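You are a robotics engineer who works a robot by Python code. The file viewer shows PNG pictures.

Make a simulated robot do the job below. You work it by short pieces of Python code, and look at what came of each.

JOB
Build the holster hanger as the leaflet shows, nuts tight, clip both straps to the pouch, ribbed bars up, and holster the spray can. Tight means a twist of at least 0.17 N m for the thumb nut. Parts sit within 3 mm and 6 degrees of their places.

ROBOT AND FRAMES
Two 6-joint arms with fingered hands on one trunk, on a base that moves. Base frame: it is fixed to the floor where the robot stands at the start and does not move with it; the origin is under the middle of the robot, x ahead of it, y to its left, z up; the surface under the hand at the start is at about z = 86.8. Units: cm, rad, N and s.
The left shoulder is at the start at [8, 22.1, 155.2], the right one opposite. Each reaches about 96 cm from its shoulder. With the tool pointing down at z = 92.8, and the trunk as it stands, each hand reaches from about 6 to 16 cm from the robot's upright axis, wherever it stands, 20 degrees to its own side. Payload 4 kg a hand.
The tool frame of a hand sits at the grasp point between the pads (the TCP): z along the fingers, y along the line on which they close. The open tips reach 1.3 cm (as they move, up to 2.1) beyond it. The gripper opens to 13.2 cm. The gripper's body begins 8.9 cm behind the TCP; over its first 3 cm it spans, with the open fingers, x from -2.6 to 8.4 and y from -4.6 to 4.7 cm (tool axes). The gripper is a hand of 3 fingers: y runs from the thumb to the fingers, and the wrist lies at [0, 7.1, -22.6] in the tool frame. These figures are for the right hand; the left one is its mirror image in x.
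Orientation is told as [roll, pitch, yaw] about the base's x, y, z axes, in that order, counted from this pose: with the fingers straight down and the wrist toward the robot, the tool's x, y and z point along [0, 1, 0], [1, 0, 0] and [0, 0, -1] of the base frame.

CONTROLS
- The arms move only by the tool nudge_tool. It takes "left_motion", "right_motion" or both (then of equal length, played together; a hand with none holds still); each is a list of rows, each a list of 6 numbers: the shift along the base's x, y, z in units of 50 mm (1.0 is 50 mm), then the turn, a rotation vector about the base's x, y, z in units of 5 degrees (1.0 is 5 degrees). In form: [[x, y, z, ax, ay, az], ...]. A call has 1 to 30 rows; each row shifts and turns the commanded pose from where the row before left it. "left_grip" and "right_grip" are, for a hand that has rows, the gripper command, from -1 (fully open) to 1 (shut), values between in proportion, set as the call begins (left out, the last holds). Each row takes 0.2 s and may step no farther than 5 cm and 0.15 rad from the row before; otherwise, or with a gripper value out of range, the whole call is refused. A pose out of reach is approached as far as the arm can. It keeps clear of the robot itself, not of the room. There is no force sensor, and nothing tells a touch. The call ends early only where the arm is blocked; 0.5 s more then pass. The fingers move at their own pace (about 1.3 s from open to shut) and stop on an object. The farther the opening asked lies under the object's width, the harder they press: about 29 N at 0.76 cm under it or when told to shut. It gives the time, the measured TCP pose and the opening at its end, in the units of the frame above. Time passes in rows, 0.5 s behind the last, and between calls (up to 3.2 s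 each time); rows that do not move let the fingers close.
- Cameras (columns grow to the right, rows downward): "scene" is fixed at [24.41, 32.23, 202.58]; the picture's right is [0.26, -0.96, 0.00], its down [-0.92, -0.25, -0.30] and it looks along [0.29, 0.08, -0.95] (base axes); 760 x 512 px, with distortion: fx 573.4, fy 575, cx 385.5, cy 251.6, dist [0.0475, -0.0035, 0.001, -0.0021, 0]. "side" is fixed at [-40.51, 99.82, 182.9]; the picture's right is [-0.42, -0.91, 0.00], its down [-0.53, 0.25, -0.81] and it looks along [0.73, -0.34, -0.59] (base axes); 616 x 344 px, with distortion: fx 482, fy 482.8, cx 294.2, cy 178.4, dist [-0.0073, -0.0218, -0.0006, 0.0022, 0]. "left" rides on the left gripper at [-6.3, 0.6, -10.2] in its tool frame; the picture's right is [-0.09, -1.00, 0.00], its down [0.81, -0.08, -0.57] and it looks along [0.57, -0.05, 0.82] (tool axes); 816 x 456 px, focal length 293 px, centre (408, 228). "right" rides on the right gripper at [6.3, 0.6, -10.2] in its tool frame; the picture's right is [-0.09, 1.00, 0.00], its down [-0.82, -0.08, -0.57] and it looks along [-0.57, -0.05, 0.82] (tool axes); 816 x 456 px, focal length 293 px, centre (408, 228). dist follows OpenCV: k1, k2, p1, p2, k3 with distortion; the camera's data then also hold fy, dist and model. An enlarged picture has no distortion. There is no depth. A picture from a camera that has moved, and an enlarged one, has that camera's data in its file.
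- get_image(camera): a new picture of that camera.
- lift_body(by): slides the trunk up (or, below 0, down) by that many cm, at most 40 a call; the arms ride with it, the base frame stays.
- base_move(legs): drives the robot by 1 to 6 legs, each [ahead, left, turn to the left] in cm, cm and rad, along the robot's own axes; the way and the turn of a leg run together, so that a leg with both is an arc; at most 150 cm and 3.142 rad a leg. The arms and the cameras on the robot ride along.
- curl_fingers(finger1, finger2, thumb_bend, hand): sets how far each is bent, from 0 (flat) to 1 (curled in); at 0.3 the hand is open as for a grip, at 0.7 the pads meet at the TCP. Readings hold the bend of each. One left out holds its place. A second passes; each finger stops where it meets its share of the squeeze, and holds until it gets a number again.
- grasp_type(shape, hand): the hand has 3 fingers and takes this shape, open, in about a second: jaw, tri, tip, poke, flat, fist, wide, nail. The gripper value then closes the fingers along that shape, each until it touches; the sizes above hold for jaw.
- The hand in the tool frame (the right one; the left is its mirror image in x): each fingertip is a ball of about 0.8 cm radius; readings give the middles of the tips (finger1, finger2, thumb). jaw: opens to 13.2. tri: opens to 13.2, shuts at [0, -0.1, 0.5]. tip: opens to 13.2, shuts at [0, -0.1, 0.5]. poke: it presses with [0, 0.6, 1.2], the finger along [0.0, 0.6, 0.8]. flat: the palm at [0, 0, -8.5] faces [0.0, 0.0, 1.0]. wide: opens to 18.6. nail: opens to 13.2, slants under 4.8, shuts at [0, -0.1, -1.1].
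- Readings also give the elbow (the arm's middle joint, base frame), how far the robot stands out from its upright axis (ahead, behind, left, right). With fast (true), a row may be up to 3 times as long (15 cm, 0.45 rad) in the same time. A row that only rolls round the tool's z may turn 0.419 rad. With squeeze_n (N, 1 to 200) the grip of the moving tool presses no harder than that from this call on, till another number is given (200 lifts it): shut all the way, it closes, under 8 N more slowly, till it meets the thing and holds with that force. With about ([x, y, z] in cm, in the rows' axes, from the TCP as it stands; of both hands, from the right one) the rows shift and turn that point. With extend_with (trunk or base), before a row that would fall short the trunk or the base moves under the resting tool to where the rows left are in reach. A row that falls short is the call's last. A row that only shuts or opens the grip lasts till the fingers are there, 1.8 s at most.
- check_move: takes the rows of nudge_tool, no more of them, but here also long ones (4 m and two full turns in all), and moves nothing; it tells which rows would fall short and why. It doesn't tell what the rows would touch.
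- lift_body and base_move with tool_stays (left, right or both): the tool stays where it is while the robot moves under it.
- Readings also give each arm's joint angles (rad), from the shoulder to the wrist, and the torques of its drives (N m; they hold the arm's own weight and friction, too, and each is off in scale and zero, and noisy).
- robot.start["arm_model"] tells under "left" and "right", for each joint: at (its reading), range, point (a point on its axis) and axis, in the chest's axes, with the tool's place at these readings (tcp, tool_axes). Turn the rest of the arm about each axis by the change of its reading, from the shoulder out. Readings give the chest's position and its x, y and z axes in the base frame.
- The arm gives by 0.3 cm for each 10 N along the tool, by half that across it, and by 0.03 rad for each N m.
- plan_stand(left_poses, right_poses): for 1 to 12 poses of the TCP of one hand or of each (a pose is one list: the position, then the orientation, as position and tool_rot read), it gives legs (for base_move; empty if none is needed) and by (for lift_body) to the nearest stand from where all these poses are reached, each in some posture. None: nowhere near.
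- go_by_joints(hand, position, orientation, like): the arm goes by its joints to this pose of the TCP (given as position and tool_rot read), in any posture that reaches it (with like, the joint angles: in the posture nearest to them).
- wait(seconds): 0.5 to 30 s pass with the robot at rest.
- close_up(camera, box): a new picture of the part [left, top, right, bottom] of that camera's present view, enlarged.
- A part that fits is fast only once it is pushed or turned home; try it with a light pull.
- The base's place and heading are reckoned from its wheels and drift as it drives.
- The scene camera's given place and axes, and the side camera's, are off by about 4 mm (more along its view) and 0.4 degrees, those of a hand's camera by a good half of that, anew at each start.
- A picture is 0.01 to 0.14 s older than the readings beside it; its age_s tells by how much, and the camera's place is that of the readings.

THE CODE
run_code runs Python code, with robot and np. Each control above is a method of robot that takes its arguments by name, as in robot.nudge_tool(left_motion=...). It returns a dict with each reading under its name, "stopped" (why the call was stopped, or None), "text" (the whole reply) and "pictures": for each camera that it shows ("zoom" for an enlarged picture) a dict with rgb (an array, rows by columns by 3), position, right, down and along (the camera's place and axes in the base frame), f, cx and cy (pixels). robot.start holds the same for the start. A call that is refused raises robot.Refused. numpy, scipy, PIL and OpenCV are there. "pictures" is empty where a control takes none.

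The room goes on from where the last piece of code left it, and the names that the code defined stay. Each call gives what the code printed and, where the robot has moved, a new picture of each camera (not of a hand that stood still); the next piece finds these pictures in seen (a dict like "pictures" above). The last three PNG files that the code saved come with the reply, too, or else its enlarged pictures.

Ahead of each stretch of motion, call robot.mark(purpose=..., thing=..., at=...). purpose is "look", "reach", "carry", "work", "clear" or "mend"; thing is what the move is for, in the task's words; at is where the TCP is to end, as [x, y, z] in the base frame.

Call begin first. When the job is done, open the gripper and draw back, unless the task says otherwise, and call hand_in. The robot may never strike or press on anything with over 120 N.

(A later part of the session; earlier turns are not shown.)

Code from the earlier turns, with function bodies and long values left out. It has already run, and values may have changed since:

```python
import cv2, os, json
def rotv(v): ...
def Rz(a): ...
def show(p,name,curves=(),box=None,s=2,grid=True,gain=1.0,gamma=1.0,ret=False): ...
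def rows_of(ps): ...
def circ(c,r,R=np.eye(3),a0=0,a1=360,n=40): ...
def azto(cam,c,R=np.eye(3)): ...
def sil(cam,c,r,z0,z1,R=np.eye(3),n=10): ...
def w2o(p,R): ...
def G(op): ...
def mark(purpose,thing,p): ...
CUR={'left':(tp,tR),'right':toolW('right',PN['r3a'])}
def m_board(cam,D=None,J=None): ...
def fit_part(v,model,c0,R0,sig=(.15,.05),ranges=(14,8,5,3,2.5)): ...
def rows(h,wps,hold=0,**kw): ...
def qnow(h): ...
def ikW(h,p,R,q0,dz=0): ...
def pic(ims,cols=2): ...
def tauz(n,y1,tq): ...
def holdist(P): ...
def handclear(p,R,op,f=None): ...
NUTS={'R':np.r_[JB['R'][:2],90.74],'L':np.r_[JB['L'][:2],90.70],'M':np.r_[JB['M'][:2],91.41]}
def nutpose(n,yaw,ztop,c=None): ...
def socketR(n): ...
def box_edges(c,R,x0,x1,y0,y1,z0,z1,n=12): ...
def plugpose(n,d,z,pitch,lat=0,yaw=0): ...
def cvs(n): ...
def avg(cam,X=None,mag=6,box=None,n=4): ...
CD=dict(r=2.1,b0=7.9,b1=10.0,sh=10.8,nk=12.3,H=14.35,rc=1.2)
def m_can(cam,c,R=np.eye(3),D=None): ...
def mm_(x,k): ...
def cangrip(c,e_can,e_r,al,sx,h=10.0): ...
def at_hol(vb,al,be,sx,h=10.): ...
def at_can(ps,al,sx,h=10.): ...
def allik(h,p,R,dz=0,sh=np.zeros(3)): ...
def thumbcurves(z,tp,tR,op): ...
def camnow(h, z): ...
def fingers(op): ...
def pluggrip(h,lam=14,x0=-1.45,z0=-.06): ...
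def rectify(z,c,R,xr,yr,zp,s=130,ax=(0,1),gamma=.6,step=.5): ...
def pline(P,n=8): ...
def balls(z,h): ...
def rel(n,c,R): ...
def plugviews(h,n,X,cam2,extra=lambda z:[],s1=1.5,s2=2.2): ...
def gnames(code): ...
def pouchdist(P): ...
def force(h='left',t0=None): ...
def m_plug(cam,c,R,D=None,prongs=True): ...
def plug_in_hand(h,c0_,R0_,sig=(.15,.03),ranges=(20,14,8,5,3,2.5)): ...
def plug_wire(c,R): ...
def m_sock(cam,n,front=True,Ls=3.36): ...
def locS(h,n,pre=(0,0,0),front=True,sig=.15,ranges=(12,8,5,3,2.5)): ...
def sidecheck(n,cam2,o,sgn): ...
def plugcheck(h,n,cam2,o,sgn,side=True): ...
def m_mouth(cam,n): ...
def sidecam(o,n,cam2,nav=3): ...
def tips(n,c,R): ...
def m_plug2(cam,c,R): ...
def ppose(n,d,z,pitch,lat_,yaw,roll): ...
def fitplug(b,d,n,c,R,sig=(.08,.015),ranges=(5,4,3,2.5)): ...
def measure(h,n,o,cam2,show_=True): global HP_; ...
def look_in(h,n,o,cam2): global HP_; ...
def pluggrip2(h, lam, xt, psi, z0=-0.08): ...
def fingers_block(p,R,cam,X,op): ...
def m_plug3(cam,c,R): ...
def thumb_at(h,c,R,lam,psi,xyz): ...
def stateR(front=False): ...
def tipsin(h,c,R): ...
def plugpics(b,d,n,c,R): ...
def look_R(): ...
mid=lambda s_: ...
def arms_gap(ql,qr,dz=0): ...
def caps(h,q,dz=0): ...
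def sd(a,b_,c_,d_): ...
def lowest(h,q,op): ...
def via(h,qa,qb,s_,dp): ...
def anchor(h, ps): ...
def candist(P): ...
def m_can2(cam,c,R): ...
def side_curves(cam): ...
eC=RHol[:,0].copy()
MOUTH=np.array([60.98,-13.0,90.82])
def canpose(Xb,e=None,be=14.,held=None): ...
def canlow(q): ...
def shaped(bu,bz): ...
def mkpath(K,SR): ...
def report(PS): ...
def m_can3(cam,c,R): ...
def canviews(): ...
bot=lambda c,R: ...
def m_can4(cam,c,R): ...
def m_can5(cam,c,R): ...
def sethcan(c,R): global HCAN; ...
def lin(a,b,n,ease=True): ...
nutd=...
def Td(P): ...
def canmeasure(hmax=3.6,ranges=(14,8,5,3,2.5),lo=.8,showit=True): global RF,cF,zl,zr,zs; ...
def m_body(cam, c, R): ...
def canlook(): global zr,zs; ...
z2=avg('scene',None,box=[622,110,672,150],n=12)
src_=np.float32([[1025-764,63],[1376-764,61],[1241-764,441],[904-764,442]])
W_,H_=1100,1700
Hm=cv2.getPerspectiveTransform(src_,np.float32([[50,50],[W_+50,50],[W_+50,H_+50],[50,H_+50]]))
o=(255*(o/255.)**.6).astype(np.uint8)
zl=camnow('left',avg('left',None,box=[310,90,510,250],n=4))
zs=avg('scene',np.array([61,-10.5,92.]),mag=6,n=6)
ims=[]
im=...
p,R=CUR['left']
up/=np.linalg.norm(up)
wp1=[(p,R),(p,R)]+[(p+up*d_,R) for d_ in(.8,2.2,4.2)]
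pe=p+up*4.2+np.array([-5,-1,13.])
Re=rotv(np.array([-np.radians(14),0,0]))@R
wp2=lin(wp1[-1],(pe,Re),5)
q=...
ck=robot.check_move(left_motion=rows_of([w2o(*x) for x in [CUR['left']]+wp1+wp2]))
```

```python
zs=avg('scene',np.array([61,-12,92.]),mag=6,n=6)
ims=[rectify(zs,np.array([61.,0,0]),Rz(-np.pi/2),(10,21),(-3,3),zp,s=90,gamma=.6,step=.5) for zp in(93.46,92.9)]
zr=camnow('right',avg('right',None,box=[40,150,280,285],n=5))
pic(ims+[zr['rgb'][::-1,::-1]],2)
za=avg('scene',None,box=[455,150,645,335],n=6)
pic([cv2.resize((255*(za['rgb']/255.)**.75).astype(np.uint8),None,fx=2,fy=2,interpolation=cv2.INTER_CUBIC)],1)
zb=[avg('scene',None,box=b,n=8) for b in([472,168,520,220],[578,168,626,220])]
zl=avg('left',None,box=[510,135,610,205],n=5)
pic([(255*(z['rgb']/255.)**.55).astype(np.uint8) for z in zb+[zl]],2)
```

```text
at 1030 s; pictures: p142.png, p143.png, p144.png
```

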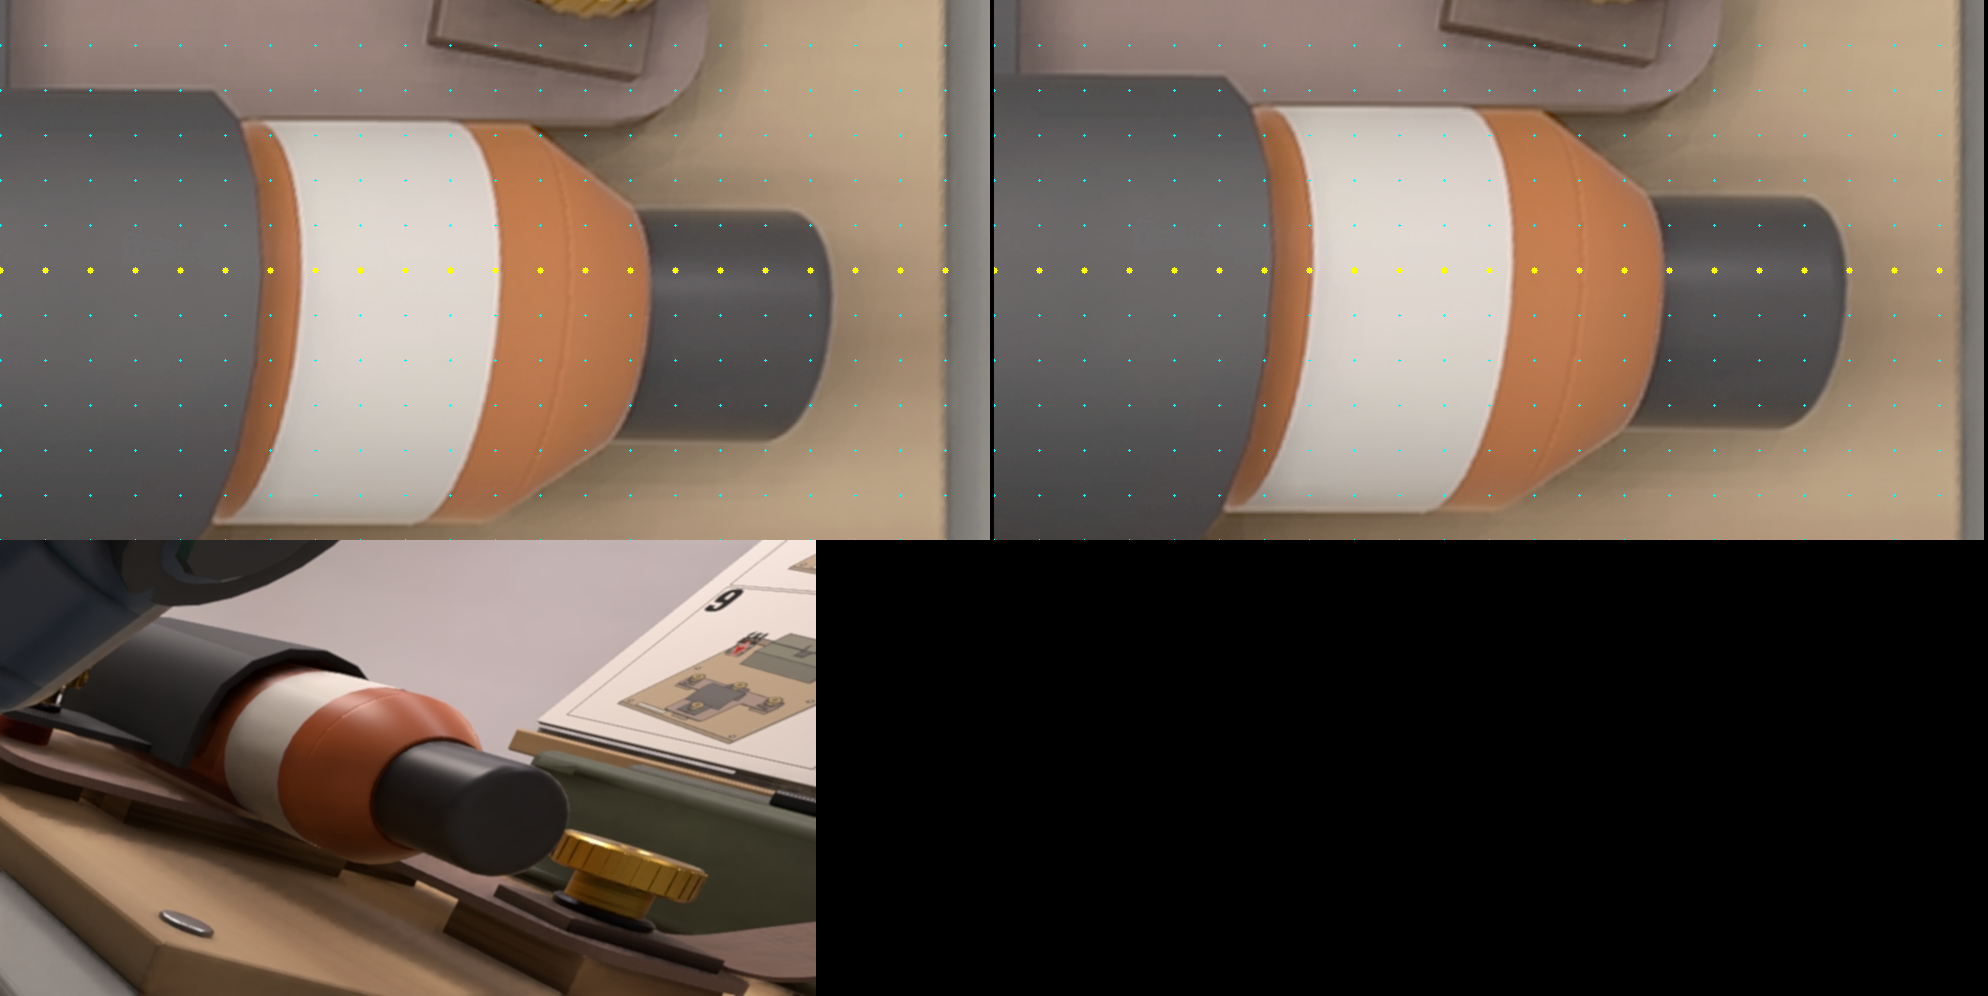

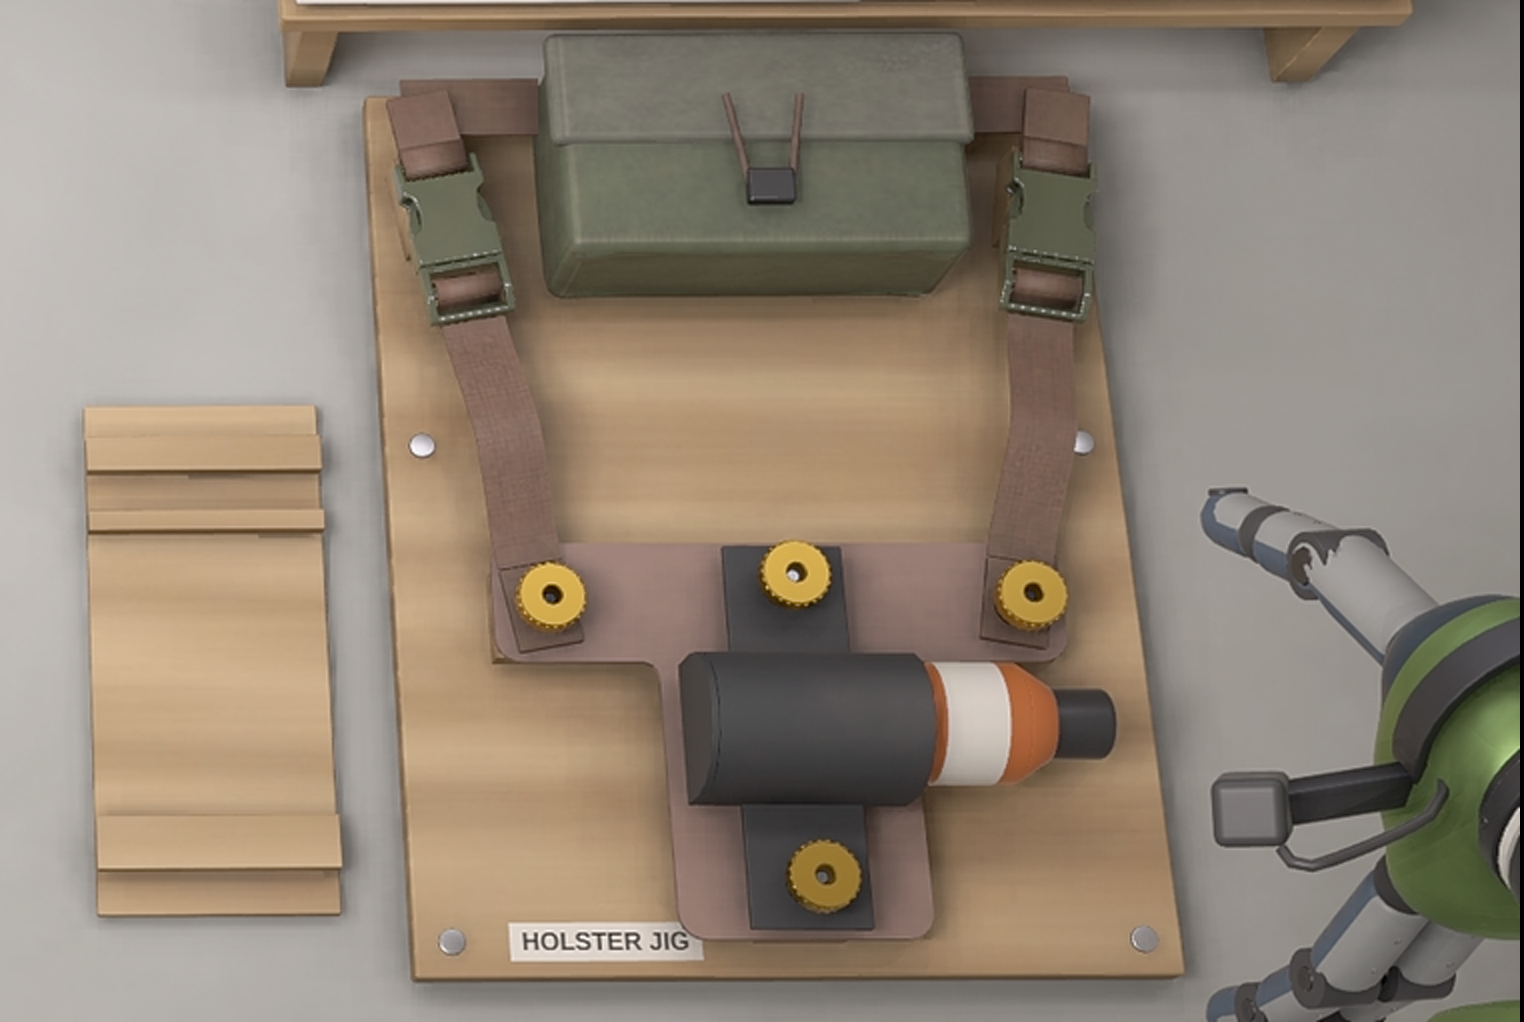

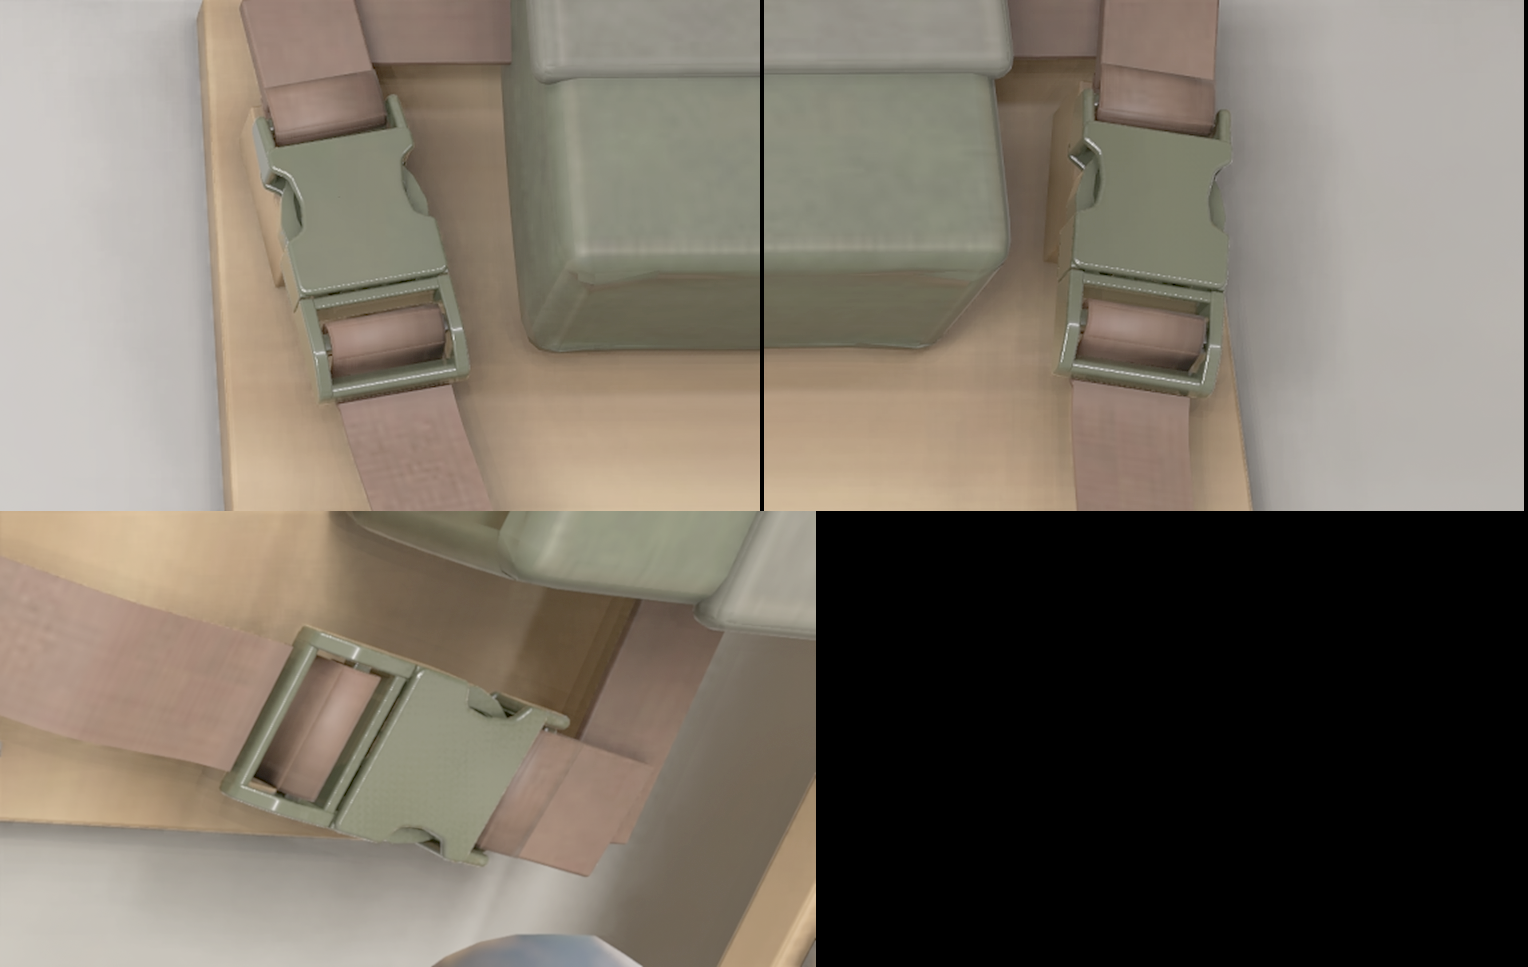

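```python
def mm(cam,c,R):
    D=CD;Zc=lambda h:c+R@[0,0,h];a=azto(cam,Zc(9),R)
    return [circ(Zc(D['b1']),D['r'],R,a-55,a+55,30),circ(Zc(D['b0']),D['r'],R,a-40,a+40,30)]+list(sil(cam,c,D['r'],8.1,10.5,R,n=24))+list(sil(cam,c,D['rc'],12.8,13.9,R,n=16))
zr=camnow('right',avg('right',None,box=[40,150,280,285],n=5))
c0_=np.array([61.15,-5.6,90.72]);Rc_=np.c_[np.cross([0,0,1.],eC),[0,0,1.],eC]
c3,R3,m,x=fit_part([zs,zr],mm,c0_,Rc_,sig=(.3,.02),ranges=(12,8,5,3,2.5))
for h_ in(7.,9.,13.5):
    X=c3+R3@[0,0,h_];ax=MOUTH+eC*((X-MOUTH)@eC);print(h_,X.round(2),'off holster axis u',round(X[0]-ax[0],2))
print('pitch',np.degrees(np.arcsin(R3[2,2])).round(2),'yaw',np.degrees(np.arctan2(R3[0,2],-R3[1,2])).round(2))
print({k:np.round(v,2) for k,v in NUTS.items()})
ims=[np.asarray(show(z,None,mm(z,c3,R3),s=1.3,grid=False,ret=True,gamma=.7)) for z in (zs,zr)]
pic([ims[0],ims[1][::-1,::-1]],1)
```

```text
fit ['140/140 med 0.27', '119/140 med 0.26']
part at [61.13 -5.58 90.79] rot [90.2 -0.2 -0.2] moved [-0.02  0.02  0.07]
7.0 [ 61.1  -12.58  90.77] off holster axis u 0.11
9.0 [ 61.09 -14.58  90.77] off holster axis u 0.13
13.5 [ 61.07 -19.08  90.75] off holster axis u 0.17
pitch -0.17 yaw -0.26
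{'R': array([ 66.1 , -17.96,  90.74]), 'L': array([66.08, -0.34, 90.7 ]), 'M': array([66.67, -9.17, 91.41]), 'F': array([55.52, -9.13, 91.41])}
at 1030 s; pictures: p145.png
```

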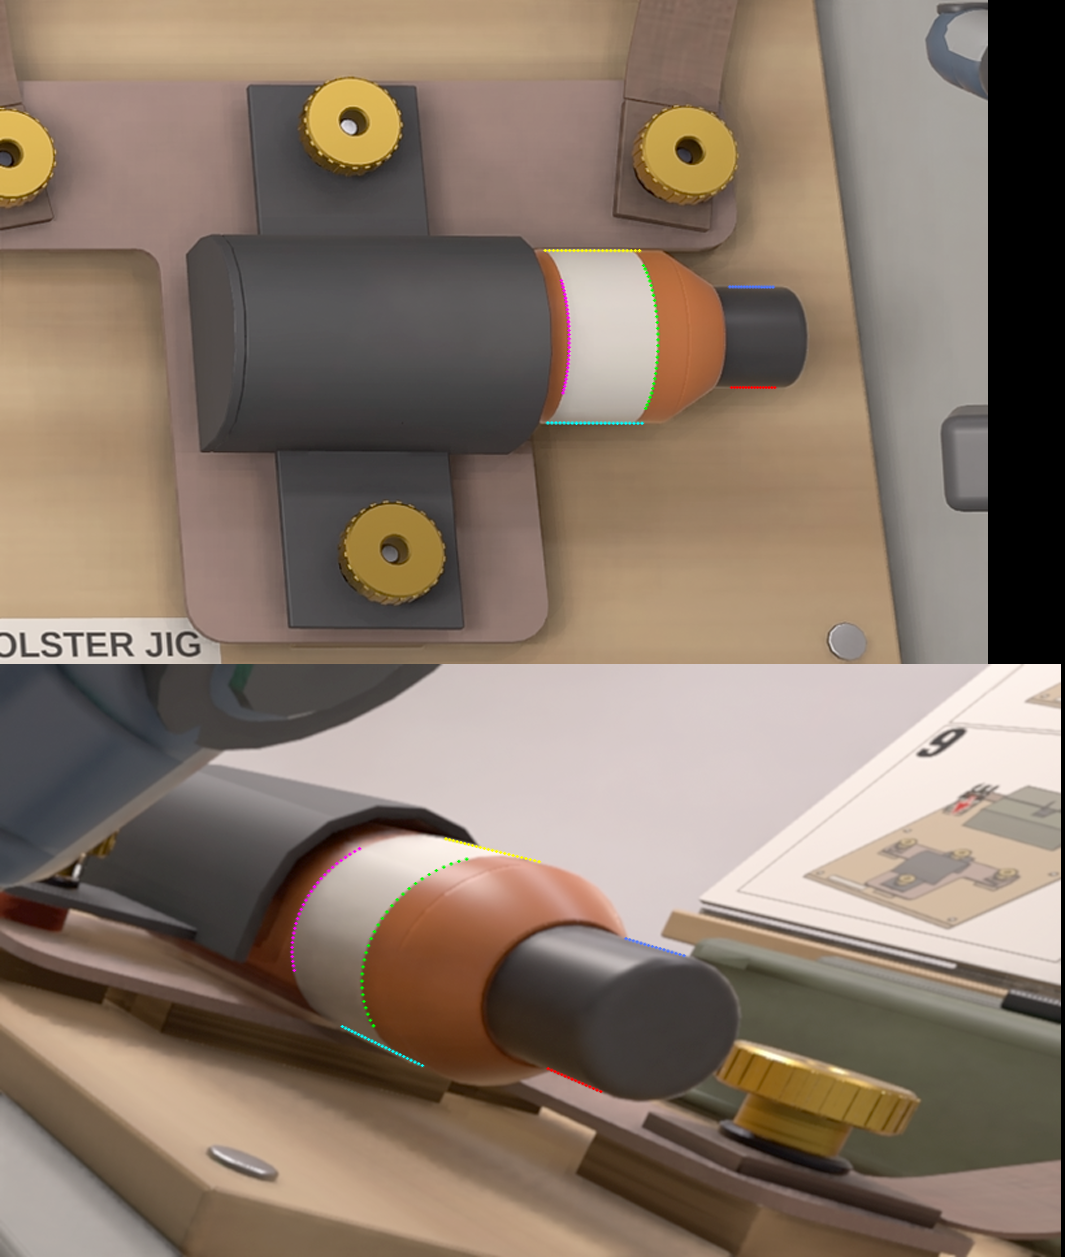

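Request:
hand_in()

```text
Handed in.
```

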